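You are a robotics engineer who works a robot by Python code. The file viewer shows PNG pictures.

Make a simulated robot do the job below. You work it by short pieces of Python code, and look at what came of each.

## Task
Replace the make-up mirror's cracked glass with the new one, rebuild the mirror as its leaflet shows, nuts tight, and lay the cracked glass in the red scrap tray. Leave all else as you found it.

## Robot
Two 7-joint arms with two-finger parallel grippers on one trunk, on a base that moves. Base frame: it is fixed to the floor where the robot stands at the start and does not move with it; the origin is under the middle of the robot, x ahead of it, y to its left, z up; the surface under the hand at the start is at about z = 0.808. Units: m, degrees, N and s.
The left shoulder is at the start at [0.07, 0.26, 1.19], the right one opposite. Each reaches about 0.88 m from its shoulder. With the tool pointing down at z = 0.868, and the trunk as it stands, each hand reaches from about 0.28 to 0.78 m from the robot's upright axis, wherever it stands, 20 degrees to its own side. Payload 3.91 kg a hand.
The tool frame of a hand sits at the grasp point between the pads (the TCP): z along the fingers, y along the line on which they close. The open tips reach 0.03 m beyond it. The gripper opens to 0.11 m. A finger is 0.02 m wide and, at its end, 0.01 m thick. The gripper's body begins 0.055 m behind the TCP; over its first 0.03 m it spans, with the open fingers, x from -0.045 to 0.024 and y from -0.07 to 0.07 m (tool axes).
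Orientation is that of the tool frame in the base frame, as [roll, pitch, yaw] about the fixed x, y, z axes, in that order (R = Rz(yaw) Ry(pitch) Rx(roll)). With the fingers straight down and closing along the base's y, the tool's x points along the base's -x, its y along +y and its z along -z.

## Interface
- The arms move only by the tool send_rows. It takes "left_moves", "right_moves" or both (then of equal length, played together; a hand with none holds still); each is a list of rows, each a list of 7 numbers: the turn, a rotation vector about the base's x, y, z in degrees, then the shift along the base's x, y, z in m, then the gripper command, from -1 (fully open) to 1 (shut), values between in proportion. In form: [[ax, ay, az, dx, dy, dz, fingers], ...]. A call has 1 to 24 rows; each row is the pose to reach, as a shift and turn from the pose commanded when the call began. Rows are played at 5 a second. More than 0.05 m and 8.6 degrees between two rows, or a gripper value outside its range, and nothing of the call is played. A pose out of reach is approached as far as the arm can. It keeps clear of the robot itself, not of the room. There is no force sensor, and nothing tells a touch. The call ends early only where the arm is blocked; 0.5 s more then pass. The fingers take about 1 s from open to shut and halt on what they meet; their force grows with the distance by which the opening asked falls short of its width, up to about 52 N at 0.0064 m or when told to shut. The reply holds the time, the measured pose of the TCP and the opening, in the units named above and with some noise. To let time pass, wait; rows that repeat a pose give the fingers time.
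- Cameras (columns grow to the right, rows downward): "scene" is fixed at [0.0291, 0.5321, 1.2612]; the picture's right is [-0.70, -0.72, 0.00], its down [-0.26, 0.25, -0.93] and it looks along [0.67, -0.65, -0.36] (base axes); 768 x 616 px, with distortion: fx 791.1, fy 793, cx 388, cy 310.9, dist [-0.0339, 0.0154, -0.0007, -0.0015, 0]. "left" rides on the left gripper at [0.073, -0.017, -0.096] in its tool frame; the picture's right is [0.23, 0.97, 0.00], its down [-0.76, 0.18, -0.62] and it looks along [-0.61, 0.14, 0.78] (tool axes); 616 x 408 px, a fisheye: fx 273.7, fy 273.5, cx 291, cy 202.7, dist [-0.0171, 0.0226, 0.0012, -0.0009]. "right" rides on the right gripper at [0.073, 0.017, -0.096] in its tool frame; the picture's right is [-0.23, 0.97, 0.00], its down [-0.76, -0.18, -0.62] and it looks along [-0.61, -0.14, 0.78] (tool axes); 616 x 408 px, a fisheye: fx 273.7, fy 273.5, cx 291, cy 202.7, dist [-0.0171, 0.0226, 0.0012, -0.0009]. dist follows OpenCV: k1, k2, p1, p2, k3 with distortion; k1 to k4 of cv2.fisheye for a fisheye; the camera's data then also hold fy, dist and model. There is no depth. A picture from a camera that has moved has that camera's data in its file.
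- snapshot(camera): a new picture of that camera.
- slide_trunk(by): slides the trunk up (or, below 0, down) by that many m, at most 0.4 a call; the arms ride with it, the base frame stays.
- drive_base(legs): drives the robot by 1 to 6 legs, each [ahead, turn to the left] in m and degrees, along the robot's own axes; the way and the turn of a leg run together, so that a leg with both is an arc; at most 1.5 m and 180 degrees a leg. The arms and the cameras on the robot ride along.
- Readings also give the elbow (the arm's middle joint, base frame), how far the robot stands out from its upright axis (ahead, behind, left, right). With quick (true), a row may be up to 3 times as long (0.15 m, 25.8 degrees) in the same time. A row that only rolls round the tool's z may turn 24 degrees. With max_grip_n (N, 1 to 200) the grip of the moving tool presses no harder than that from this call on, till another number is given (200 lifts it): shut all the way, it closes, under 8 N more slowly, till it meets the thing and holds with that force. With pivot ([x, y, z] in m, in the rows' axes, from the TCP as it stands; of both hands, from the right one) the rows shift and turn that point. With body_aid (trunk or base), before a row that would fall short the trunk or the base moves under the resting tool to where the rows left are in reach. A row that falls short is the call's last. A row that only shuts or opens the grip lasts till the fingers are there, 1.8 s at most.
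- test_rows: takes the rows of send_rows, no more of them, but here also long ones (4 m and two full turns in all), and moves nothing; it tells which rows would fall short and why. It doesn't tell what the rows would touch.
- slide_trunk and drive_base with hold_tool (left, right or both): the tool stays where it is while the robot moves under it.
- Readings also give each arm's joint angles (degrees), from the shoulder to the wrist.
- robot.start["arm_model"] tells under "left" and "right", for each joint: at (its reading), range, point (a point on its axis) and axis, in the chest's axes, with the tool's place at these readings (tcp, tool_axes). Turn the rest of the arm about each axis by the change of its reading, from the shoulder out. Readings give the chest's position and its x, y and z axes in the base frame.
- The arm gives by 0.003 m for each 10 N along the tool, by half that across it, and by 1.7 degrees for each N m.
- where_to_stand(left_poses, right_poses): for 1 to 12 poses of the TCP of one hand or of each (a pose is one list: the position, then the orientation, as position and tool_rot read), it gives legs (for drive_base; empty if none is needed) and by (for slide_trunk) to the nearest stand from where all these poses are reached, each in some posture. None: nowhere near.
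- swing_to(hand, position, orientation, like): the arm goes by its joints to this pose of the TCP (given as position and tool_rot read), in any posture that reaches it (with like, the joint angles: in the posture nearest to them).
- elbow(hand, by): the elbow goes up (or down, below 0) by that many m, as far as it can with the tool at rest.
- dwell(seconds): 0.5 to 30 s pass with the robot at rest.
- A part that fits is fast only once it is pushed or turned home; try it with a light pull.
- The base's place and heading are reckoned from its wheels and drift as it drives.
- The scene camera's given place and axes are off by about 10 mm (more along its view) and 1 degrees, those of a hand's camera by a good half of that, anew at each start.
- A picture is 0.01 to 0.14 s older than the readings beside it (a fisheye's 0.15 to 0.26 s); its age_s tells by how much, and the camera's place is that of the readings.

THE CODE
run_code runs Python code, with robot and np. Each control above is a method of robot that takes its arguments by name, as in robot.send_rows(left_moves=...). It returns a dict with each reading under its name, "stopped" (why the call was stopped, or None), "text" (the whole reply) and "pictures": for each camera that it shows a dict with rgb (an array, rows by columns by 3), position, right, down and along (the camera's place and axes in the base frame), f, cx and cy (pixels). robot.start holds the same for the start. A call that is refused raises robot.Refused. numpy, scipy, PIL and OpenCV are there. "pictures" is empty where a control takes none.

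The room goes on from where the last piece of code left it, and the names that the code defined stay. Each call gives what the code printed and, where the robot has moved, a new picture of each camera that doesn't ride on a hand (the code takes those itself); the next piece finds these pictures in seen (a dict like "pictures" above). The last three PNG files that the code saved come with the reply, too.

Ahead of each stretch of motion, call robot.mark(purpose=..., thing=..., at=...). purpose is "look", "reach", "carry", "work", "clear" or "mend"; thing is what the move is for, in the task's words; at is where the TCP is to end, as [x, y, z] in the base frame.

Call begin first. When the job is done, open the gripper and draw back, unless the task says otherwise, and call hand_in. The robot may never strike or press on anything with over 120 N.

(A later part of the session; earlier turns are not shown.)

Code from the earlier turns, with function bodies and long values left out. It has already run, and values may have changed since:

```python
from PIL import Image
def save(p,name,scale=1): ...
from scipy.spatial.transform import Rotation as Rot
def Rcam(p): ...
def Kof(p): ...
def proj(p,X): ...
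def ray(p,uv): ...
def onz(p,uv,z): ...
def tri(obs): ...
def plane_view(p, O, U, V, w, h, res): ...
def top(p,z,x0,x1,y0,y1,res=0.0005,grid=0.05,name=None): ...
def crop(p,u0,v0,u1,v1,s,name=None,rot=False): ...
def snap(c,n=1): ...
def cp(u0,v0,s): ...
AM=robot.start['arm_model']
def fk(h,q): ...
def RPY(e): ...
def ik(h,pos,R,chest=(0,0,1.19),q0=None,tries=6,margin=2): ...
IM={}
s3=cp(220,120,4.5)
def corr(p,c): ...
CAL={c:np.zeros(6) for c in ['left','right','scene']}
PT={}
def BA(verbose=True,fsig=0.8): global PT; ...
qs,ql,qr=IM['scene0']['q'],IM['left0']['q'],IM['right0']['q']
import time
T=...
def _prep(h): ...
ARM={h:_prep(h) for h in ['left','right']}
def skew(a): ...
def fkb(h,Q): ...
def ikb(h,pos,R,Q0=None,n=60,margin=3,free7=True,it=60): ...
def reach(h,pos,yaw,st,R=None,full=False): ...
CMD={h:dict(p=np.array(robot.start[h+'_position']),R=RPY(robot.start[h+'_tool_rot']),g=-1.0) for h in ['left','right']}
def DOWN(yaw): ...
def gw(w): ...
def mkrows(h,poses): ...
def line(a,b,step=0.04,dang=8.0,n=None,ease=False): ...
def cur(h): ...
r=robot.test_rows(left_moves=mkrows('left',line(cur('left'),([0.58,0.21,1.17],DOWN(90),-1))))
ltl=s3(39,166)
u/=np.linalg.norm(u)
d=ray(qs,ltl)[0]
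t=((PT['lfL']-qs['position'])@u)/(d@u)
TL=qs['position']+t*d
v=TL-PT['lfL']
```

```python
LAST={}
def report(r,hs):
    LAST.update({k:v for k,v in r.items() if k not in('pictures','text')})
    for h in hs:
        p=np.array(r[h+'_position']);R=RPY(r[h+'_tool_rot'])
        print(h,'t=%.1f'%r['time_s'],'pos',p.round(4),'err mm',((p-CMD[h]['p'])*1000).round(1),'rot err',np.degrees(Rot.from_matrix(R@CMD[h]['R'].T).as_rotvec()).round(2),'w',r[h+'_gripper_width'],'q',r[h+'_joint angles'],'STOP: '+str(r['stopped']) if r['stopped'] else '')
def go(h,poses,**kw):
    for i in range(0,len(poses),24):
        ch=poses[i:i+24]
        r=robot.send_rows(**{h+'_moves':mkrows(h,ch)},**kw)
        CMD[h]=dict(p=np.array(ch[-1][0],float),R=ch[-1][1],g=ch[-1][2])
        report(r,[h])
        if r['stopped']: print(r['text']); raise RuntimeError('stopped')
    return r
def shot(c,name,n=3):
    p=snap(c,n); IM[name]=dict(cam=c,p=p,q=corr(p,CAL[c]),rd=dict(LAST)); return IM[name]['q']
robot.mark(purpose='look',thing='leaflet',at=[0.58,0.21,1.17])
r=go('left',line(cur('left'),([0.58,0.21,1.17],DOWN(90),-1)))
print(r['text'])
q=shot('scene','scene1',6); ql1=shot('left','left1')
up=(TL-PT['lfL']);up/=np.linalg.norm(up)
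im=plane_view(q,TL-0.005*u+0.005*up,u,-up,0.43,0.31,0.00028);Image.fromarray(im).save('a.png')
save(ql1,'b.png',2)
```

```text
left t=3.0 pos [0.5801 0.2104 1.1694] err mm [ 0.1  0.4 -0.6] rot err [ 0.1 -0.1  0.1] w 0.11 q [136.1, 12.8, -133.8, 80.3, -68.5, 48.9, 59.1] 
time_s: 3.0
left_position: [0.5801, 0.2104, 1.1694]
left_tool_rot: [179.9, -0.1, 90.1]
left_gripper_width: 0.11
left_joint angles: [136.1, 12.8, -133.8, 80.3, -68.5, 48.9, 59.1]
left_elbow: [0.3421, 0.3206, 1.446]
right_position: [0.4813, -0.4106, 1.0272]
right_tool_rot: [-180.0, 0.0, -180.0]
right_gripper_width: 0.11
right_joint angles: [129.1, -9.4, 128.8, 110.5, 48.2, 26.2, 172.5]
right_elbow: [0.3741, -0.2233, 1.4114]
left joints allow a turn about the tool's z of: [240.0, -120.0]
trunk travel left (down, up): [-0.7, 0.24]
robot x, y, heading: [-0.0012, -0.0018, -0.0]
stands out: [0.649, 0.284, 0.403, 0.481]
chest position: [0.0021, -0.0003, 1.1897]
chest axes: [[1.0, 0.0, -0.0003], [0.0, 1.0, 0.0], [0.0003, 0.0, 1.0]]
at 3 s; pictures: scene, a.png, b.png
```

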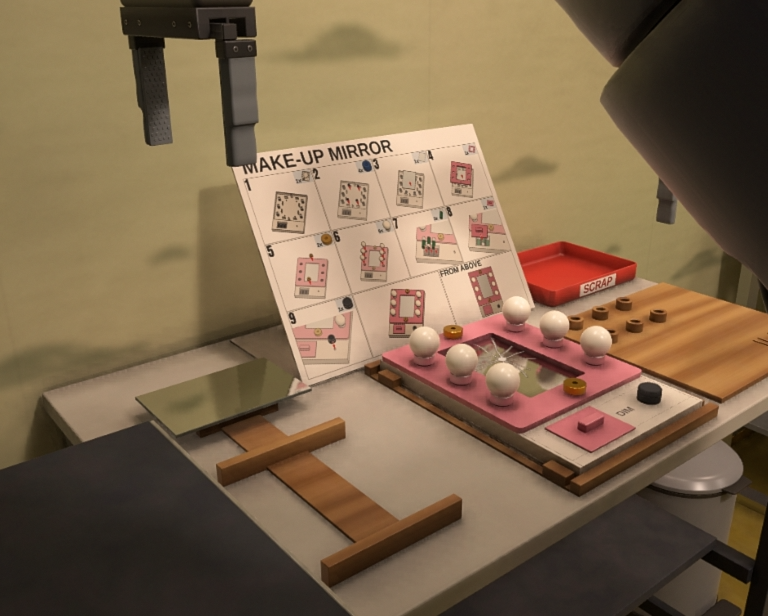

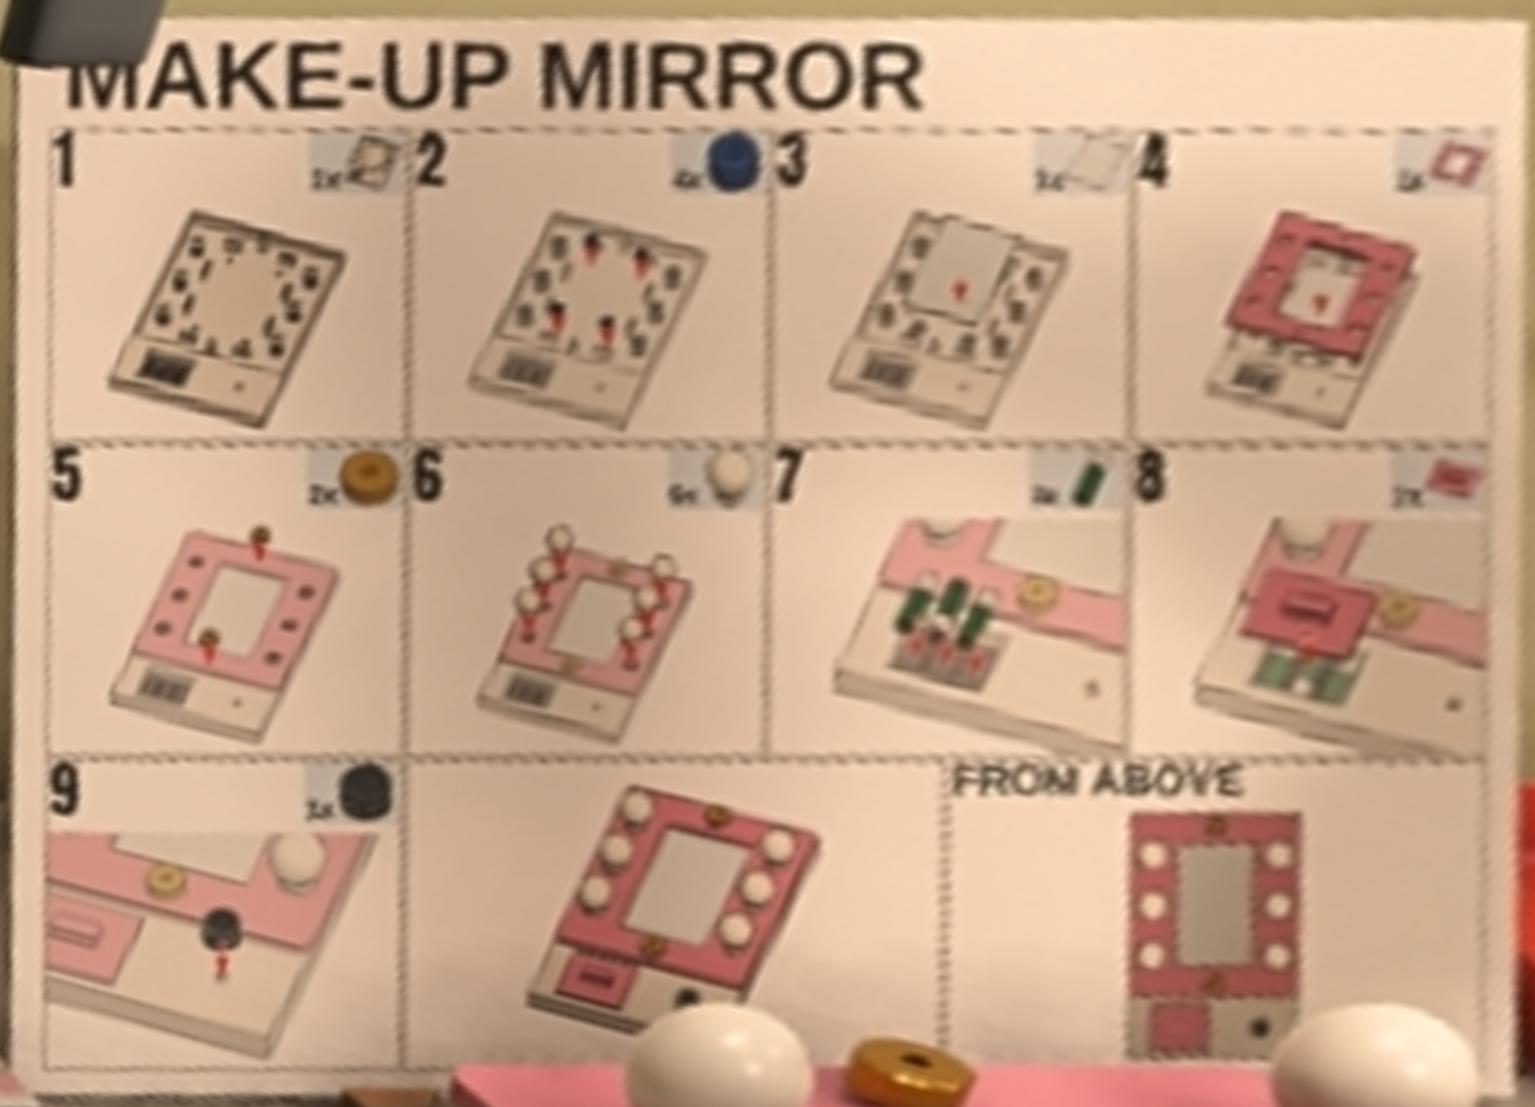

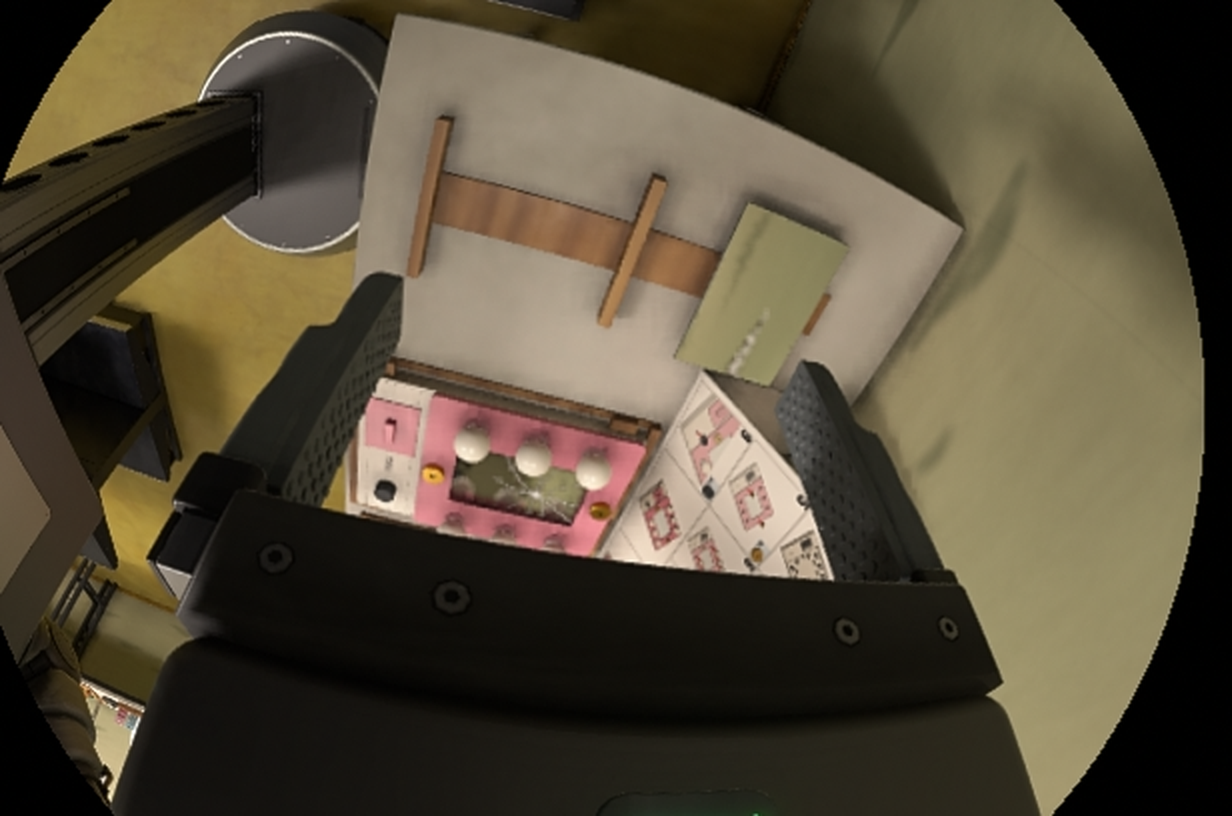

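```python
q0=np.array(LAST['right_joint angles'])
YB=220.5
for tgt in [[0.514,-0.273,1.05],[0.58,-0.3,1.1]]:
    err,Q,pt=reach('right',tgt,YB,(0,0,0,1.19),full=True)
    ok=err<1;Qs=Q[ok];Qs[:,6]=(Qs[:,6]+180)%360-180
    Qs=Qs[np.argsort(Qs[:,2])]
    for q1 in Qs[::max(1,len(Qs)//8)]:
        S=np.linspace(0,1,30)[:,None];p,R,ax,pt=fkb('right',q0+(q1-q0)*S);p=p+[0,0,1.19]
        L=p[0]+(p[-1]-p[0])*S
        print(tgt,q1.round(0),'dev',np.linalg.norm(p-L,axis=1).max().round(2),'minz',p[:,2].min().round(2),'wrist minz',(pt[:,5,2].min()+1.19).round(2))
```

```text
[0.514, -0.273, 1.05] [ 134.   27. -140.  108.  -53.   29.  123.] dev 0.86 minz 1.03 wrist minz 1.22
[0.514, -0.273, 1.05] [ 134.   27. -140.  108.  -53.   29.  123.] dev 0.86 minz 1.03 wrist minz 1.22
[0.514, -0.273, 1.05] [ 131.   29. -134.  108.  -60.   27.  121.] dev 0.86 minz 1.03 wrist minz 1.22
[0.514, -0.273, 1.05] [ 130.   30. -132.  107.  -61.   27.  121.] dev 0.86 minz 1.03 wrist minz 1.22
[0.514, -0.273, 1.05] [ 128.   32. -128.  107.  -66.   26.  120.] dev 0.86 minz 1.03 wrist minz 1.22
[0.514, -0.273, 1.05] [ 128.   32. -127.  107.  -67.   26.  120.] dev 0.86 minz 1.03 wrist minz 1.22
[0.514, -0.273, 1.05] [ 127.   32. -126.  107.  -68.   25.  119.] dev 0.85 minz 1.03 wrist minz 1.22
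[0.514, -0.273, 1.05] [ 125.   33. -123.  107.  -70.   25.  119.] dev 0.85 minz 1.03 wrist minz 1.22
[0.514, -0.273, 1.05] [ 124.   34. -119.  106.  -73.   24.  118.] dev 0.85 minz 1.03 wrist minz 1.22
[0.514, -0.273, 1.05] [ 122.   35. -116.  106.  -76.   23.  117.] dev 0.85 minz 1.03 wrist minz 1.22
[0.514, -0.273, 1.05] [ 121.   35. -115.  106.  -77.   23.  117.] dev 0.85 minz 1.03 wrist minz 1.22
[0.514, -0.273, 1.05] [ 121.   35. -115.  106.  -77.   22.  117.] dev 0.85 minz 1.03 wrist minz 1.22
[0.514, -0.273, 1.05] [ 120.   35. -113.  105.  -79.   22.  117.] dev 0.84 minz 1.03 wrist minz 1.22
[0.514, -0.273, 1.05] [ 119.   35. -112.  105.  -80.   22.  117.] dev 0.84 minz 1.03 wrist minz 1.22
[0.58, -0.3, 1.1] [ 134.   22. -144.   88.  -57.   41.  108.] dev 0.89 minz 1.03 wrist minz 1.22
[0.58, -0.3, 1.1] [ 134.   22. -144.   88.  -58.   41.  108.] dev 0.89 minz 1.03 wrist minz 1.22
[0.58, -0.3, 1.1] [ 130.   25. -133.   86.  -69.   37.  103.] dev 0.88 minz 1.03 wrist minz 1.22
[0.58, -0.3, 1.1] [ 128.   27. -128.   84.  -74.   35.  101.] dev 0.88 minz 1.03 wrist minz 1.22
[0.58, -0.3, 1.1] [ 127.   27. -127.   84.  -75.   34.  100.] dev 0.88 minz 1.03 wrist minz 1.22
[0.58, -0.3, 1.1] [ 127.   27. -127.   84.  -76.   34.  100.] dev 0.88 minz 1.03 wrist minz 1.22
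[0.58, -0.3, 1.1] [ 125.   28. -123.   83.  -79.   32.   99.] dev 0.87 minz 1.03 wrist minz 1.22
[0.58, -0.3, 1.1] [ 124.   28. -121.   83.  -81.   31.   98.] dev 0.87 minz 1.03 wrist minz 1.22
[0.58, -0.3, 1.1] [133. -14. 140.  89.  54.  42. 161.] dev 0.01 minz 1.03 wrist minz 1.22
[0.58, -0.3, 1.1] [135. -13. 144.  89.  50.  44. 158.] dev 0.01 minz 1.03 wrist minz 1.22
[0.58, -0.3, 1.1] [135. -13. 144.  89.  49.  44. 158.] dev 0.01 minz 1.03 wrist minz 1.22
at 3 s; pictures: none, as the robot has not moved
```

```python
robot.mark(purpose='reach',thing='bulb',at=[0.514,-0.273,1.03])
try:
    r=robot.swing_to(hand='right',position=[0.514,-0.273,1.03],orientation=[180,0,YB-360],like=[126,31,-128,108,-64,24,122])
    CMD['right']=dict(p=np.array([0.514,-0.273,1.03]),R=DOWN(YB),g=-1.0)
    report(r,['right','left']);print(r['text'])
    qr1=shot('right','right1');save(qr1,'a.png',2)
except robot.Refused as e: print('refused',e)
```

```text
refused it found no way there; nothing moved
at 3 s; pictures: scene
```

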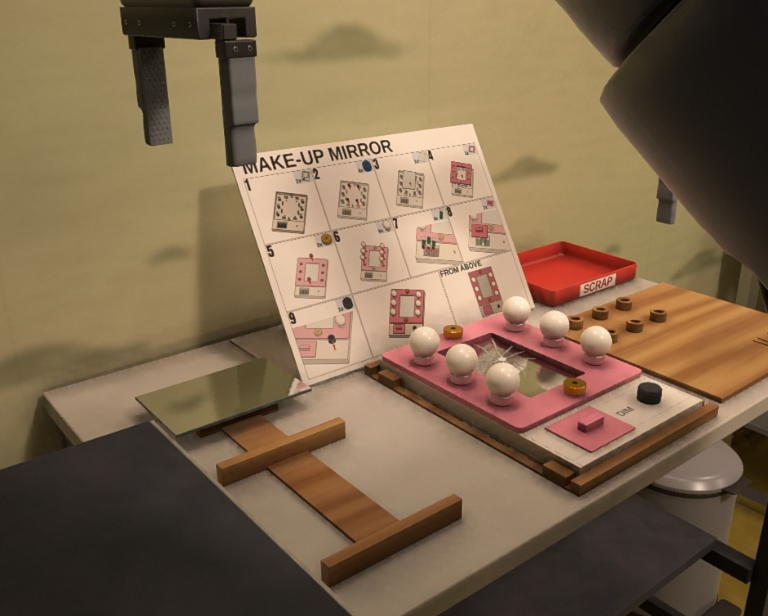

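```python
TG={'R1':[0.514,-0.273,0.87],'L1':[0.527,-0.109,0.87],'L3':[0.659,-0.12,0.87],'nutN':[0.485,-0.188,0.858],'nutF':[0.688,-0.204,0.858],'H13':[0.551,-0.5,0.87],'H23':[0.61,-0.504,0.87],
'rack':[0.54,0.035,0.85],'tray':[0.785,-0.53,0.83],'new':[0.769,0.101,0.84]}
def test_stand(st,yaw=270):
    bx,by,th=st;Rb=RPY([0,0,th]);out={}
    for k,v in TG.items():
        p=Rb.T@(np.array(v)-[bx,by,0])
        a=cur('right');m=(np.array([p[0],p[1],0.97]),DOWN(yaw),-1);b=(p,DOWN(yaw),-1)
        t=robot.test_rows(right_moves=mkrows('right',[m,b]))['text']
        out[k]='ok' if 'every row' in t else t[t.find('row'):][:95]
    return out
for st in [(0.12,0.02,28),(0.13,0.03,38),(0.08,0.03,45)]:
    print(st)
    for k,v in test_stand(st).items(): print('  ',k,v)
```

```text
(0.12, 0.02, 28)
   R1 row 1, 2 (row 1: joint 3, 4 at its end (1 is at the shoulder); short by 0.077 m and 24.0 degree
   L1 row 1, 2 (row 1: joint 3, 4 at its end (1 is at the shoulder); short by 0.051 m and 21.0 degree
   L3 ok
   nutN row 1, 2 (row 1: joint 3, 4 at its end (1 is at the shoulder); short by 0.105 m and 35.0 degree
   nutF ok
   H13 ok
   H23 ok
   rack row 1, 2 (row 1: the arm would meet the robot's body; short by 0.139 m and 49.0 degrees; anothe
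   tray ok
   new ok
(0.13, 0.03, 38)
   R1 row 1, 2 (row 1: joint 4 at its end (1 is at the shoulder); short by 0.168 m and 41.0 degrees; 
   L1 row 1, 2 (row 1: joint 3, 4 at its end (1 is at the shoulder); short by 0.103 m and 35.0 degree
   L3 ok
   nutN row 1, 2 (row 1: joint 4 at its end (1 is at the shoulder); short by 0.173 m and 46.0 degrees; 
   nutF ok
   H13 ok
   H23 ok
   rack row 1, 2 (row 1: the arm would meet the robot's body; short by 0.083 m and 33.0 degrees; anothe
   tray ok
   new ok
(0.08, 0.03, 45)
   R1 row 1, 2 (row 1: joint 4 at its end (1 is at the shoulder); short by 0.168 m and 37.0 degrees; 
   L1 row 1, 2 (row 1: joint 3, 4 at its end (1 is at the shoulder); short by 0.086 m and 29.0 degree
   L3 ok
   nutN row 1, 2 (row 1: joint 4 at its end (1 is at the shoulder); short by 0.17 m and 43.0 degrees; t
   nutF ok
   H13 ok
   H23 ok
   rack row 1, 2 (row 1: joint 3, 4 at its end (1 is at the shoulder); short by 0.016 m and 8.0 degrees
   tray ok
   new ok
at 3 s; pictures: scene
```

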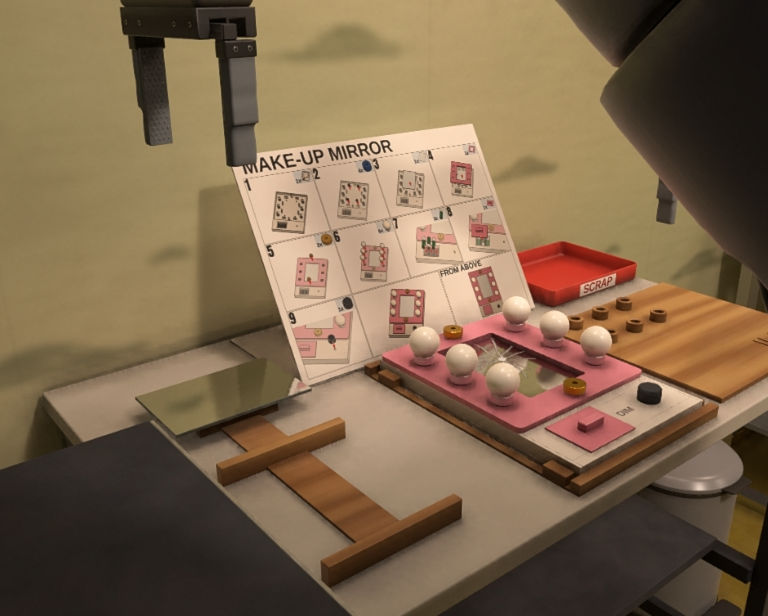

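```python
from scipy.optimize import differential_evolution
err,Q,pt=reach('right',[0.514,-0.273,1.03],YB,(0,0,0,1.19),full=True)
err,Q,pt=ikb('right',np.array([0.514,-0.273,1.03-1.19]),DOWN(YB),Q0=np.array([[126,31,-128,108,-64,24,122.]]))
qE=Q[0];print(qE.round(1))
S=np.linspace(0,1,21)[:,None]
def seg(a,b,full=False):
    p,R,ax,pt=fkb('right',a+(b-a)*S);p=p+[0,0,1.19];pt=pt+[0,0,1.19]
    d=p[-1]-p[0];t=np.clip((p-p[0])@d/(d@d+1e-9),0,1);dev=np.linalg.norm(p-p[0]-t[:,None]*d,axis=1).max()
    sink=min(p[0,2],p[-1,2])-p[:,2].min()
    tip=p+0.03*R[:,:,2]
    pen=max(0,dev-0.165)+max(0,sink-0.03)
    allp=np.concatenate([tip,pt[:,3],pt[:,4],pt[:,5]])
    pen+=max(0,1.0-allp[:,2].min())
    pen+=max(0,(allp[:,0]-(0.73+(allp[:,2]-0.8)*0.55-0.13)).max())
    pen+=max(0,allp[:,1].max()+0.2)+max(0,-0.7-allp[:,1].min())+max(0,0.33-np.r_[tip[:,0],pt[:,5,0]].min())
    L=np.linalg.norm(np.diff(p,axis=0),axis=1).sum()
    rotL=np.linalg.norm(Rot.from_matrix(R[1:]@R[:-1].transpose(0,2,1)).as_rotvec(),axis=1).sum()
    if full: return dict(dev=dev,sink=sink,L=L,rot=np.degrees(rotL),lo=allp.min(0).round(2),hi=allp.max(0).round(2),pen=pen)
    return 30*pen+L+0.08*rotL+0.0008*np.abs(b-a).max()
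rg=ARM['right'][5]
res=differential_evolution(lambda m:seg(q0,m)+seg(m,qE),[(a+6,b-6) for a,b in rg],seed=0,maxiter=120,popsize=14,tol=1e-4,polish=False)
qM=res.x;print(res.fun,qM.round(1));print(seg(q0,qM,True));print(seg(qM,qE,True))
p,R,_,pt=fkb('right',qM[None]);print(p[0]+[0,0,1.19],R[0].round(2),pt[0,3]+[0,0,1.19])
```

```text
[ 126.1   31.6 -128.6  107.7  -64.    23.5  120.6]
10.5712277743565 [ 116.6   11.4 -123.3    8.    78.  -108.   162. ]
{'dev': np.float64(0.21156203785143224), 'sink': np.float64(0.0), 'L': np.float64(1.3194796526500534), 'rot': np.float64(256.95371728787137), 'lo': array([ 0.35, -0.71,  1.  ]), 'hi': array([ 0.65, -0.2 ,  1.76]), 'pen': np.float64(0.05828163442303419)}
{'dev': np.float64(0.34533860079148515), 'sink': np.float64(0.0), 'L': np.float64(1.0509443386097193), 'rot': np.float64(263.63807403618995), 'lo': array([ 0.35, -0.52,  1.  ]), 'hi': array([ 0.88, -0.2 ,  1.63]), 'pen': np.float64(0.18033860214148503)}
[ 0.56936927 -0.49625921  1.54768314] [[ 0.15 -0.96 -0.23]
 [ 0.16  0.25 -0.96]
 [ 0.98  0.1   0.19]] [ 0.41355051 -0.30945113  1.34359293]
at 3 s; pictures: none, as the robot has not moved
```

```python
NS=13
def segb(A,B):
    n=len(A);s=np.linspace(0,1,NS)[None,:,None]
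    p,R,ax,pt=fkb('right',(A[:,None]+(B-A)[:,None]*s).reshape(-1,7))
    p=(p+[0,0,1.19]).reshape(n,NS,3);pt=(pt+[0,0,1.19]).reshape(n,NS,7,3);R=R.reshape(n,NS,3,3)
    d=p[:,-1]-p[:,0];t=np.clip(np.einsum('nsj,nj->ns',p-p[:,:1],d)/((d*d).sum(1)[:,None]+1e-9),0,1)
    dev=np.linalg.norm(p-p[:,:1]-t[...,None]*d[:,None],axis=2).max(1)
    sink=np.minimum(p[:,0,2],p[:,-1,2])-p[...,2].min(1)
    tip=p+0.03*R[...,2];mx=lambda a:np.maximum(a,0)
    allp=np.concatenate([tip,pt[:,:,3],pt[:,:,4],pt[:,:,5]],1)
    pen=mx(dev-0.165)+mx(sink-0.03)+mx(0.985-allp[...,2].min(1))
    pen+=mx((allp[...,0]-np.minimum(0.85,0.73+(allp[...,2]-0.8)*0.55-0.13)).max(1))
    pen+=mx(allp[...,1].max(1)+0.2)+mx(-0.8-allp[...,1].min(1))+mx(0.3-np.minimum(tip[...,0],pt[:,:,5,0]).min(1))
    L=np.linalg.norm(np.diff(p,axis=1),axis=2).sum(1)
    tr=np.einsum('nsij,nsij->ns',R[:,1:],R[:,:-1]);rot=np.arccos(np.clip((tr-1)/2,-1,1)).sum(1)
    return 30*pen+L+0.08*rot+0.0008*np.abs(B-A).max(1)
def search(k,seed):
    def cost(X):
        X=X.T.reshape(-1,k,7);n=len(X);W=np.concatenate([np.tile(q0,(n,1,1)),X,np.tile(qE,(n,1,1))],1)
        return sum(segb(W[:,i],W[:,i+1]) for i in range(k+1))
    b=[]
    for i in range(k):
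        bb=[(a+6,c-6) for a,c in rg];c3=q0[2]+(qE[2]-q0[2])*(i+1)/(k+1);bb[2]=(c3-55,c3+55);b+=bb
    r=differential_evolution(cost,b,seed=seed,maxiter=260,popsize=12,tol=1e-5,polish=False,vectorized=True,updating='deferred')
    return r.fun,r.x.reshape(k,7)
SOL=[]
for k,seed in [(1,0),(1,1),(2,0),(2,1)]:
    f,X=search(k,seed);SOL.append((f,X));print(k,round(f,2),X.round(0).tolist())
    W=[q0,*X,qE]
    for a,b in zip(W[:-1],W[1:]): print('   ',{k2:np.round(v,3).tolist() for k2,v in seg(a,b,True).items()})
```

```text
1 7.53 [[23.0, 59.0, 31.0, 36.0, -78.0, 109.0, 74.0]]
    {'dev': 0.165, 'sink': 0.018, 'L': 0.888, 'rot': 206.996, 'lo': [0.16, -0.8, 0.98], 'hi': [0.48, -0.22, 1.41], 'pen': 0.251}
    {'dev': 0.165, 'sink': 0.0, 'L': 0.85, 'rot': 190.113, 'lo': [0.16, -0.8, 0.99], 'hi': [0.6, -0.14, 1.37], 'pen': 0.179}
1 7.53 [[23.0, 59.0, 31.0, 36.0, -78.0, 109.0, 74.0]]
    {'dev': 0.165, 'sink': 0.018, 'L': 0.888, 'rot': 207.074, 'lo': [0.16, -0.8, 0.98], 'hi': [0.48, -0.22, 1.41], 'pen': 0.251}
    {'dev': 0.165, 'sink': 0.0, 'L': 0.85, 'rot': 190.036, 'lo': [0.16, -0.8, 0.99], 'hi': [0.6, -0.14, 1.37], 'pen': 0.179}
2 1.9 [[66.0, -13.0, 61.0, 85.0, 29.0, 96.0, 162.0], [18.0, 92.0, -2.0, 78.0, -78.0, 109.0, 58.0]]
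    {'dev': 0.141, 'sink': 0.01, 'L': 0.412, 'rot': 125.141, 'lo': [0.32, -0.59, 0.99], 'hi': [0.57, -0.2, 1.41], 'pen': 0.025}
    {'dev': 0.032, 'sink': 0.0, 'L': 0.182, 'rot': 131.376, 'lo': [0.1, -0.72, 0.99], 'hi': [0.57, -0.2, 1.31], 'pen': 0.034}
    {'dev': 0.072, 'sink': 0.019, 'L': 0.518, 'rot': 133.496, 'lo': [0.1, -0.72, 0.98], 'hi': [0.54, -0.2, 1.37], 'pen': 0.038}
2 1.9 [[67.0, -13.0, 64.0, 82.0, 23.0, 92.0, 165.0], [16.0, 90.0, -1.0, 71.0, -77.0, 109.0, 62.0]]
    {'dev': 0.132, 'sink': 0.01, 'L': 0.397, 'rot': 123.477, 'lo': [0.33, -0.61, 0.99], 'hi': [0.58, -0.2, 1.41], 'pen': 0.011}
    {'dev': 0.035, 'sink': 0.0, 'L': 0.186, 'rot': 129.576, 'lo': [0.1, -0.75, 0.98], 'hi': [0.58, -0.2, 1.31], 'pen': 0.065}
    {'dev': 0.067, 'sink': 0.019, 'L': 0.534, 'rot': 136.881, 'lo': [0.1, -0.75, 0.98], 'hi': [0.54, -0.2, 1.37], 'pen': 0.065}
at 3 s; pictures: none, as the robot has not moved
```

```python
print('base rim',[onz(ql1,[(150,127),(140,18),(189,55),(100,50)],z).round(2).tolist() for z in [0.2,0.3]])
print('cart feet',onz(ql1,[(85,238),(75,158),(90,225),(55,283)],0.0).round(2))
print('right shelf feet',onz(qr,[(122,160),(82,38),(35,300)],0.0).round(2))
im=crop(ql1,0,0,230,408,3.2); im=(255*(im/255.)**0.6).astype(np.uint8); Image.fromarray(im).save('a.png')
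im=crop(qr,0,0,230,408,3.2); im=(255*(im/255.)**0.6).astype(np.uint8); Image.fromarray(im).save('b.png')
X=SOL[2][1]
for m in X:
    p,R,_,pt=fkb('right',m[None]);print(p[0]+[0,0,1.19],'dir',R[0][:,2].round(2),'elbow',pt[0,3]+[0,0,1.19],'wrist',pt[0,5]+[0,0,1.19])
```

```text
base rim [[[0.02, -0.27, 0.2], [-0.05, 0.22, 0.2], [0.19, 0.08, 0.2], [-0.25, 0.08, 0.2]], [[0.07, -0.21, 0.3], [0.01, 0.23, 0.3], [0.22, 0.1, 0.3], [-0.17, 0.1, 0.3]]]
cart feet [[-0.88 -1.51  0.  ]
 [-0.7  -0.67  0.  ]
 [-0.75 -1.31  0.  ]
 [-1.88 -2.7   0.  ]]
right shelf feet [[ 0.79 -1.41  0.  ]
 [ 0.13 -1.31  0.  ]
 [ 2.17 -4.57  0.  ]]
[ 0.40236708 -0.49550303  1.1870907 ] dir [-0.88 -0.19  0.43] elbow [ 0.41863558 -0.20147113  1.05217784] wrist [ 0.56978331 -0.45980393  1.10464441]
[ 0.35190812 -0.54180771  1.26535395] dir [0.04 0.95 0.31] elbow [ 0.09611696 -0.63838927  1.20907723] wrist [ 0.34378532 -0.72213615  1.20606068]
at 3 s; pictures: a.png, b.png
```

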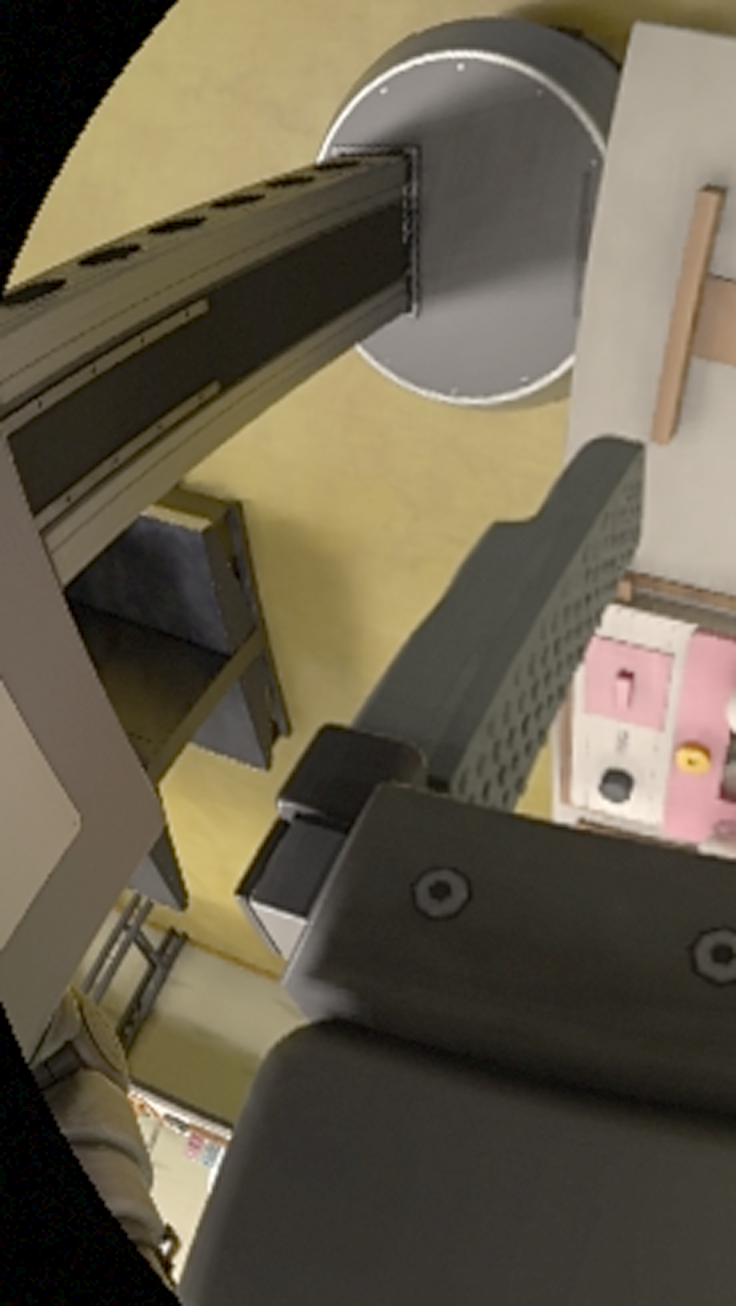

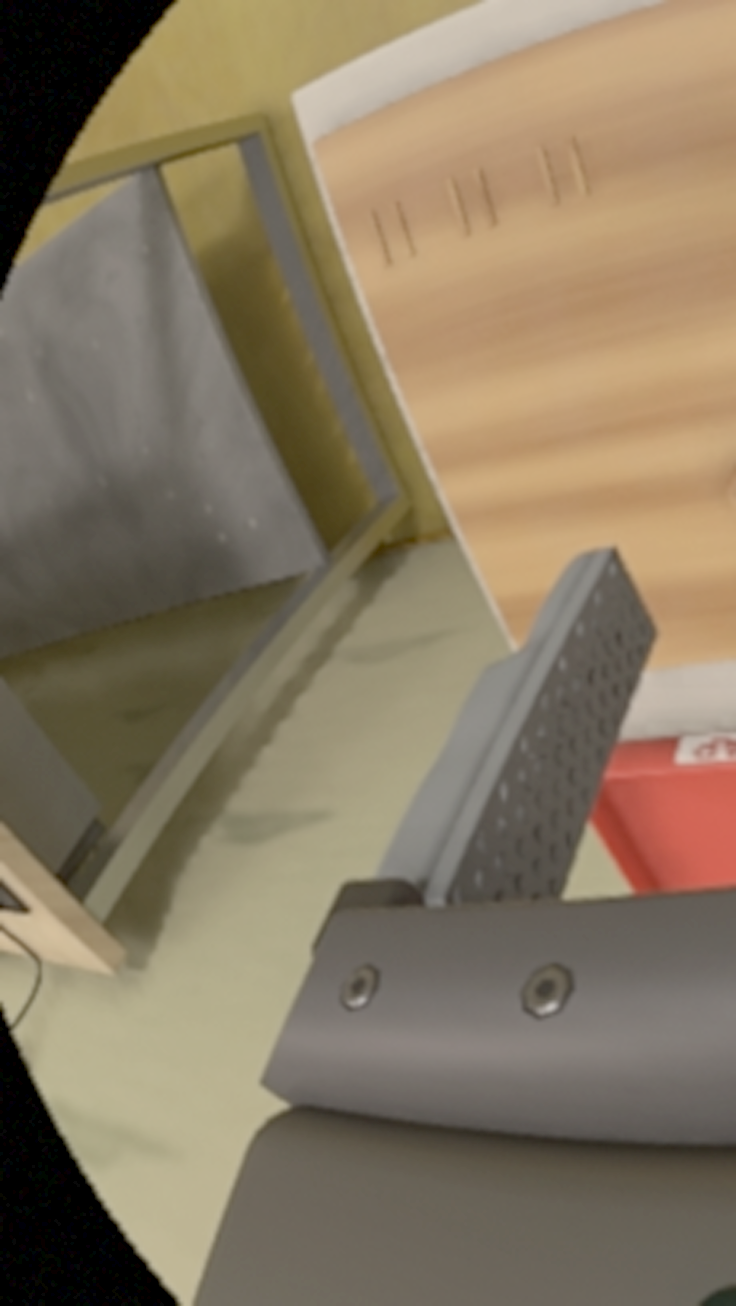

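```python
robot.mark(purpose='reach',thing='bulb',at=[0.514,-0.273,1.03])
def swingq(h,m):
    p,R,_,pt=fkb(h,m[None]);pos=p[0]+np.array(LAST['chest position'])
    e=Rot.from_matrix(R[0]).as_euler('xyz',degrees=True)
    r=robot.swing_to(hand=h,position=pos.tolist(),orientation=e.tolist(),like=m.tolist())
    CMD[h]=dict(p=pos,R=RPY(e),g=CMD[h]['g']);report(r,[h]);return r
try:
    for m in X:
        r=swingq('right',m)
        if r['stopped'] or np.abs(np.array(r['right_joint angles'])-m).max()>25: raise RuntimeError('off plan')
    r=robot.swing_to(hand='right',position=[0.514,-0.273,1.03],orientation=[180,0,YB-360],like=qE.tolist())
    CMD['right']=dict(p=np.array([0.514,-0.273,1.03]),R=DOWN(YB),g=-1.0)
    report(r,['right','left']);print(r['text'])
    qr1=shot('right','right1');save(qr1,'a.png',2)
except robot.Refused as e: print('refused',e)
```

```text
refused it found no way there; nothing moved
at 3 s; pictures: scene
```

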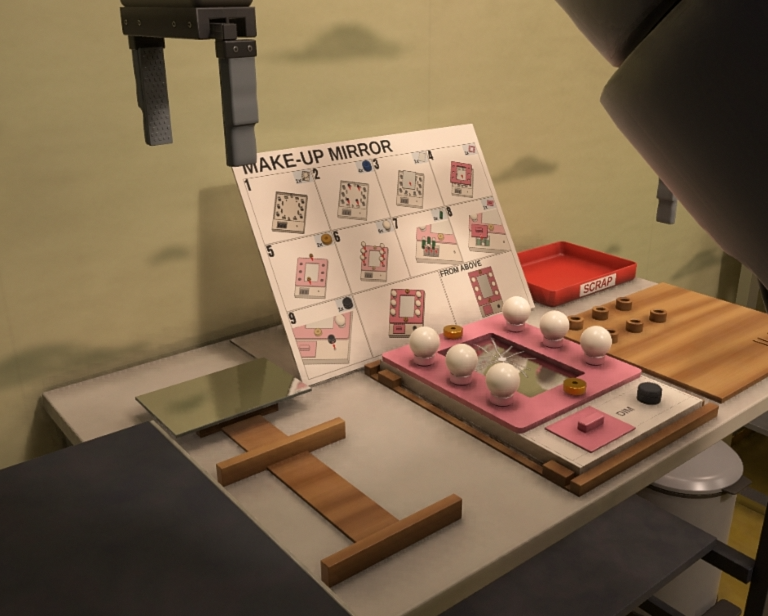

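```python
def segb(A,B):
    n=len(A);s=np.linspace(0,1,NS)[None,:,None]
    p,R,ax,pt=fkb('right',(A[:,None]+(B-A)[:,None]*s).reshape(-1,7))
    p=(p+[0,0,1.19]).reshape(n,NS,3);pt=(pt+[0,0,1.19]).reshape(n,NS,7,3);R=R.reshape(n,NS,3,3)
    d=p[:,-1]-p[:,0]
    dev=np.linalg.norm(p-p[:,:1]-s*d[:,None],axis=2).max(1)
    sink=np.minimum(p[:,0,2],p[:,-1,2])-p[...,2].min(1)
    tip=p+0.03*R[...,2];mx=lambda a:np.maximum(a,0)
    allp=np.concatenate([tip,pt[:,:,3],pt[:,:,4],pt[:,:,5]],1)
    pen=mx(dev-0.16)+mx(sink-0.025)+mx(0.985-allp[...,2].min(1))
    pen+=mx((allp[...,0]-np.minimum(0.85,0.73+(allp[...,2]-0.8)*0.55-0.13)).max(1))
    pen+=mx(allp[...,1].max(1)+0.18)+mx(-0.9-allp[...,1].min(1))+mx(0.3-np.minimum(tip[...,0],pt[:,:,5,0]).min(1))
    L=np.linalg.norm(np.diff(p,axis=1),axis=2).sum(1)
    tr=np.einsum('nsij,nsij->ns',R[:,1:],R[:,:-1]);rot=np.arccos(np.clip((tr-1)/2,-1,1)).sum(1)
    return 30*pen+L+0.1*rot+0.0008*np.abs(B-A).max(1)
def search(k,seed,j6=65,j2=2):
    def cost(X):
        X=X.T.reshape(-1,k,7);n=len(X);W=np.concatenate([np.tile(q0,(n,1,1)),X,np.tile(qE,(n,1,1))],1)
        return sum(segb(W[:,i],W[:,i+1]) for i in range(k+1))
    b=[]
    for i in range(k):
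        bb=[(a+10,c-10) for a,c in rg];c3=q0[2]+(qE[2]-q0[2])*(i+1)/(k+1);bb[2]=(c3-55,c3+55);bb[5]=(-j6,j6);bb[1]=(j2,130);bb[3]=(15,120);b+=bb
    r=differential_evolution(cost,b,seed=seed,maxiter=350,popsize=12,tol=1e-5,polish=False,vectorized=True,updating='deferred')
    return r.fun,r.x.reshape(k,7)
SOL=[]
for k,seed in [(2,0),(2,1),(2,2)]:
    f,X=search(k,seed);SOL.append((f,X));print(k,round(f,2),X.round(0).tolist())
    W=[q0,*X,qE]
    for a,b in zip(W[:-1],W[1:]): print('   ',{k2:np.round(v,3).tolist() for k2,v in seg(a,b,True).items()})
    for m in X:
        p,R,_,pt=fkb('right',m[None]);print('     ',(p[0]+[0,0,1.19]).round(2),'dir',R[0][:,2].round(2),'elbow',(pt[0,3]+[0,0,1.19]).round(2))
```

```text
2 2.31 [[60.0, 2.0, 43.0, 65.0, 55.0, 65.0, 159.0], [17.0, 89.0, 10.0, 75.0, -74.0, 65.0, 86.0]]
    {'dev': 0.127, 'sink': 0.01, 'L': 0.447, 'rot': 125.19, 'lo': [0.37, -0.7, 0.99], 'hi': [0.59, -0.22, 1.41], 'pen': 0.01}
    {'dev': 0.159, 'sink': 0.0, 'L': 0.4, 'rot': 161.538, 'lo': [0.1, -0.74, 0.99], 'hi': [0.59, -0.29, 1.36], 'pen': 0.052}
    {'dev': 0.06, 'sink': 0.017, 'L': 0.499, 'rot': 104.857, 'lo': [0.1, -0.74, 0.99], 'hi': [0.54, -0.2, 1.37], 'pen': 0.052}
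      [ 0.49 -0.63  1.17] dir [-0.54 -0.64  0.55] elbow [ 0.41 -0.29  1.02]
      [ 0.44 -0.58  1.2 ] dir [ 0.5   0.84 -0.2 ] elbow [ 0.1  -0.64  1.2 ]
2 2.31 [[60.0, 2.0, 51.0, 71.0, 39.0, 65.0, 159.0], [15.0, 90.0, 12.0, 75.0, -74.0, 65.0, 82.0]]
    {'dev': 0.127, 'sink': 0.014, 'L': 0.461, 'rot': 123.283, 'lo': [0.35, -0.71, 0.99], 'hi': [0.57, -0.22, 1.41], 'pen': 0.025}
    {'dev': 0.157, 'sink': 0.0, 'L': 0.401, 'rot': 160.719, 'lo': [0.1, -0.74, 0.99], 'hi': [0.57, -0.3, 1.37], 'pen': 0.052}
    {'dev': 0.061, 'sink': 0.017, 'L': 0.505, 'rot': 105.791, 'lo': [0.1, -0.74, 0.98], 'hi': [0.54, -0.2, 1.37], 'pen': 0.052}
      [ 0.46 -0.66  1.17] dir [-0.57 -0.62  0.54] elbow [ 0.41 -0.3   1.02]
      [ 0.44 -0.58  1.21] dir [ 0.5   0.84 -0.2 ] elbow [ 0.1  -0.64  1.2 ]
2 2.31 [[60.0, 2.0, 35.0, 64.0, 72.0, 65.0, 159.0], [17.0, 89.0, 9.0, 74.0, -74.0, 65.0, 80.0]]
    {'dev': 0.13, 'sink': 0.006, 'L': 0.436, 'rot': 125.551, 'lo': [0.37, -0.67, 0.99], 'hi': [0.6, -0.22, 1.41], 'pen': 0.007}
    {'dev': 0.16, 'sink': 0.0, 'L': 0.395, 'rot': 162.223, 'lo': [0.1, -0.74, 0.99], 'hi': [0.6, -0.29, 1.36], 'pen': 0.051}
    {'dev': 0.06, 'sink': 0.018, 'L': 0.496, 'rot': 105.402, 'lo': [0.1, -0.74, 0.98], 'hi': [0.54, -0.2, 1.37], 'pen': 0.052}
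      [ 0.48 -0.6   1.18] dir [-0.58 -0.6   0.55] elbow [ 0.41 -0.29  1.02]
      [ 0.44 -0.58  1.19] dir [ 0.5   0.85 -0.2 ] elbow [ 0.1  -0.64  1.2 ]
at 3 s; pictures: none, as the robot has not moved
```

```python
X=SOL[0][1]
try:
    for m in X:
        r=swingq('right',m)
        if r['stopped'] or np.abs(np.array(r['right_joint angles'])-m).max()>25: raise RuntimeError('off plan')
    r=robot.swing_to(hand='right',position=[0.514,-0.273,1.03],orientation=[180,0,YB-360],like=qE.tolist())
    CMD['right']=dict(p=np.array([0.514,-0.273,1.03]),R=DOWN(YB),g=-1.0)
    report(r,['right','left']);print(r['text'])
    qr1=shot('right','right1');save(qr1,'a.png',2)
except robot.Refused as e: print('refused',e)
```

```text
refused it found no way there; nothing moved
at 3 s; pictures: scene
```

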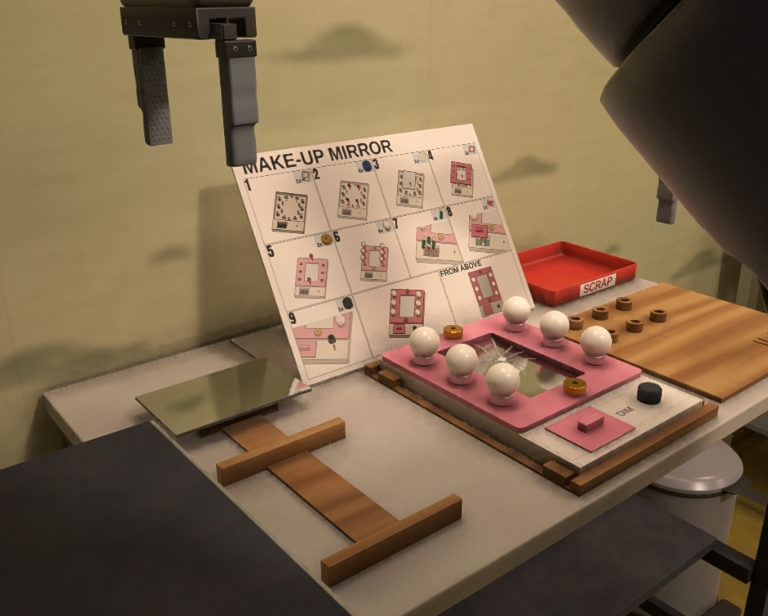

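```python
p,R,_,pt=fkb('left',np.array([LAST['left_joint angles']]));print(p[0]+LAST['chest position'],Rot.from_matrix(R[0]).as_euler('xyz',degrees=True),pt[0,3]+LAST['chest position'])
print(q0)
for m in [X[0],X[1]]:
    S2=np.linspace(0,1,13)[1:,None];p,R,_,pt=fkb('right',q0+(m-q0)*S2)
    print(robot.test_rows(right_moves=mkrows('right',[(a+[0,0,1.19],b,-1) for a,b in zip(p,R)]))['text'])
W=[q0,*X,qE];Qp=np.concatenate([a+(b-a)*np.linspace(0,1,9)[1:,None] for a,b in zip(W[:-1],W[1:])])
p,R,_,pt=fkb('right',Qp)
print(robot.test_rows(right_moves=mkrows('right',[(a+[0,0,1.19],b,-1) for a,b in zip(p,R)]))['text'])
print([m for m in dir(robot) if not m.startswith('_')])
```

```text
[0.5802747  0.21027215 1.17094472] [ 1.79956735e+02 -3.30169829e-02  8.99995423e+01] [0.34654779 0.32199241 1.44431942]
[129.1  -9.4 128.8 110.5  48.2  26.2 172.5]
every row is in reach
right hand would fall short: row 8, 9, 10, 11, 12 (row 8: joint 1, 6 at its end (1 is at the shoulder); short by 0.062 m and 173.0 degrees; another posture of the arm reaches the last pose; with body_aid the robot looks for a place from which the rows are in reach)
right hand would fall short: row 12, 13, 14, 15, 16, 17, 18, 19, 20, 21, 24 (row 12: joint 3 at its end (1 is at the shoulder); short by 0.016 m and 154.0 degrees; another posture of the arm reaches the last pose; with body_aid the robot looks for a place from which the rows are in reach)
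['Refused', 'start']
at 3 s; pictures: scene
```

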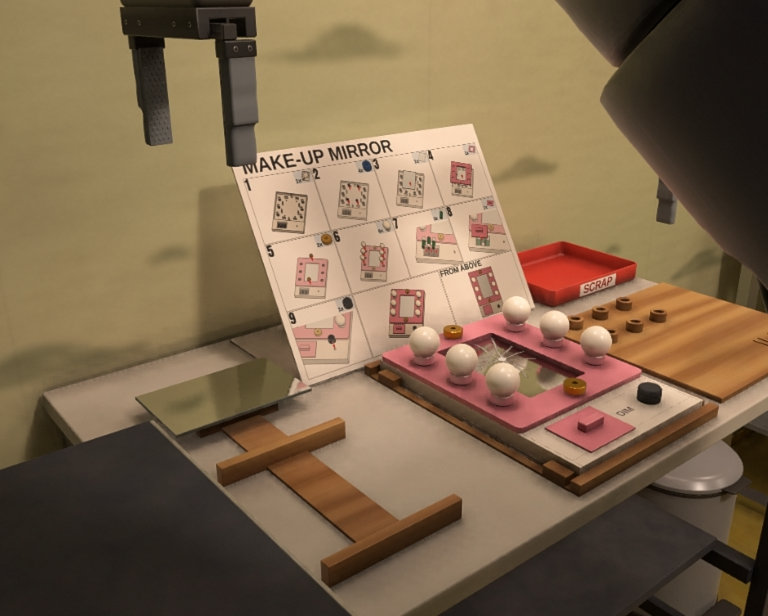

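```python
def mkrows(h,poses):
    c=CMD[h];out=[];prev=np.zeros(3)
    for p,R,g in poses:
        v=Rot.from_matrix(R@c['R'].T).as_rotvec();a=np.linalg.norm(v)
        if a>1e-6:
            cands=[v*(1+2*np.pi*k/a) for k in (0,-1,1,-2)]
            v=min(cands,key=lambda w:np.linalg.norm(w-prev))
        prev=v
        out.append([*np.degrees(v).tolist(),*(np.array(p)-c['p']).tolist(),float(g)])
    return out
def path_poses(W,n):
    Qp=np.concatenate([a+(b-a)*np.linspace(0,1,n+1)[1:,None] for a,b in zip(W[:-1],W[1:])])
    p,R,_,pt=fkb('right',Qp);return [(a+[0,0,1.19],b,-1) for a,b in zip(p,R)]
L1pose=(np.array([0.527,-0.109,0.9]),DOWN(YB),-1)
cands=[s_[1] for s_ in SOL]+[np.array([[66.0,-13,61,85,29,96,162],[18,92,-2,78,-78,109,58]])]
for Xc in cands:
    ps=path_poses([q0,*Xc,qE],7)+[L1pose]
    rows=mkrows('right',ps)
    print(np.round(np.linalg.norm(np.array(rows)[:,:3],axis=1)))
    try: print(robot.test_rows(right_moves=rows)['text'])
    except robot.Refused as e: print(e)
```

```text
[ 14.  30.  47.  65.  84. 104. 125. 142. 163. 186. 209. 233. 257. 280.
 282. 285. 289. 296. 305. 313. 320. 320.]
right hand would fall short: row 22 (row 22: joint 1, 2 at its end (1 is at the shoulder); short by 0.178 m and 0.0 degrees; another posture of the arm reaches the last pose; with body_aid the robot looks for a place from which the rows are in reach)
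[ 15.  32.  49.  67.  85. 104. 123. 142. 164. 186. 210. 234. 257. 280.
 282. 284. 288. 295. 304. 313. 320. 320.]
right hand would fall short: row 22 (row 22: joint 1, 2 at its end (1 is at the shoulder); short by 0.179 m and 0.0 degrees; another posture of the arm reaches the last pose; with body_aid the robot looks for a place from which the rows are in reach)
[ 13.  28.  44.  63.  82. 103. 125. 142. 162. 184. 208. 232. 256. 279.
 281. 284. 288. 295. 304. 313. 320. 320.]
right hand would fall short: row 22 (row 22: joint 1, 2 at its end (1 is at the shoulder); short by 0.179 m and 0.0 degrees; another posture of the arm reaches the last pose; with body_aid the robot looks for a place from which the rows are in reach)
[ 19.  38.  57.  75.  92. 109. 124. 139. 155. 172. 189. 206. 223. 242.
 249. 256. 266. 278. 293. 308. 320. 320.]
every row is in reach
at 3 s; pictures: scene
```

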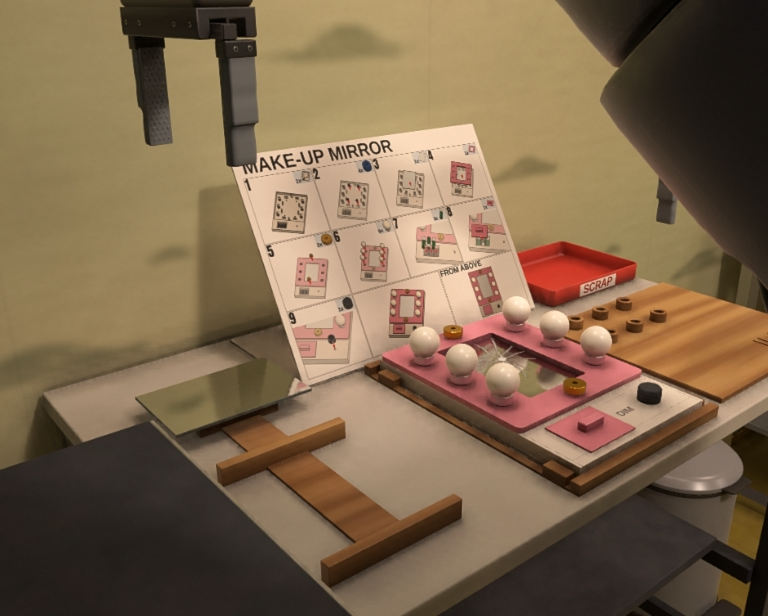

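```python
from scipy.interpolate import CubicSpline,PchipInterpolator
W=np.array([q0,*cands[3],qE]);W[0,6]=172.4
sp=PchipInterpolator([0,1,2,3],W)
tt=np.linspace(0,3,601);Qp=sp(tt);p,R,_,pt=fkb('right',Qp);p=p+[0,0,1.19]
# tie the ends to the commanded start and the wanted end
p=p+(CMD['right']['p']-p[0])*(1-tt/3)[:,None]+(np.array([0.514,-0.273,1.03])-p[-1])*(tt/3)[:,None]
ds=np.maximum(np.linalg.norm(np.diff(p,axis=0),axis=1)/0.046,np.degrees(np.linalg.norm(Rot.from_matrix(R[1:]@R[:-1].transpose(0,2,1)).as_rotvec(),axis=1))/8.1)
cs=np.r_[0,np.cumsum(ds)];print(cs[-1],p.min(0),p.max(0),pt[:,5,2].min()+1.19)
def samp(n): 
    idx=np.searchsorted(cs,np.linspace(0,cs[-1],n+1)[1:]-1e-9);return [(p[i],R[i],-1.0) for i in idx]
N=int(np.ceil(cs[-1]));FLIP=samp(N);FLIP[-1]=(np.array([0.514,-0.273,1.03]),DOWN(YB),-1.0)
t=robot.test_rows(right_moves=mkrows('right',samp(23)+[L1pose]))['text'];print(N,t)
if 'every row' in t:
    robot.mark(purpose='reach',thing='bulb',at=[0.514,-0.273,1.03])
    r=go('right',FLIP[:24]);print(r['right_elbow'],'planned',Qp[np.searchsorted(cs,24*cs[-1]/N)].round(0))
    rest=FLIP[24:];print(len(rest),robot.test_rows(right_moves=mkrows('right',rest[1::2]+[rest[-1],L1pose]))['text'])
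```

```text
49.95045834897849 [ 0.33692405 -0.55475671  0.96674023] [ 0.514      -0.2665762   1.30200514] 1.0259377976862276
50 right hand would fall short: row 18 (row 18: the arm can't take that pose from this posture; short by 0.083 m and 43.0 degrees; another posture of the arm reaches the last pose; with body_aid the robot looks for a place from which the rows are in reach)
at 3 s; pictures: scene
```

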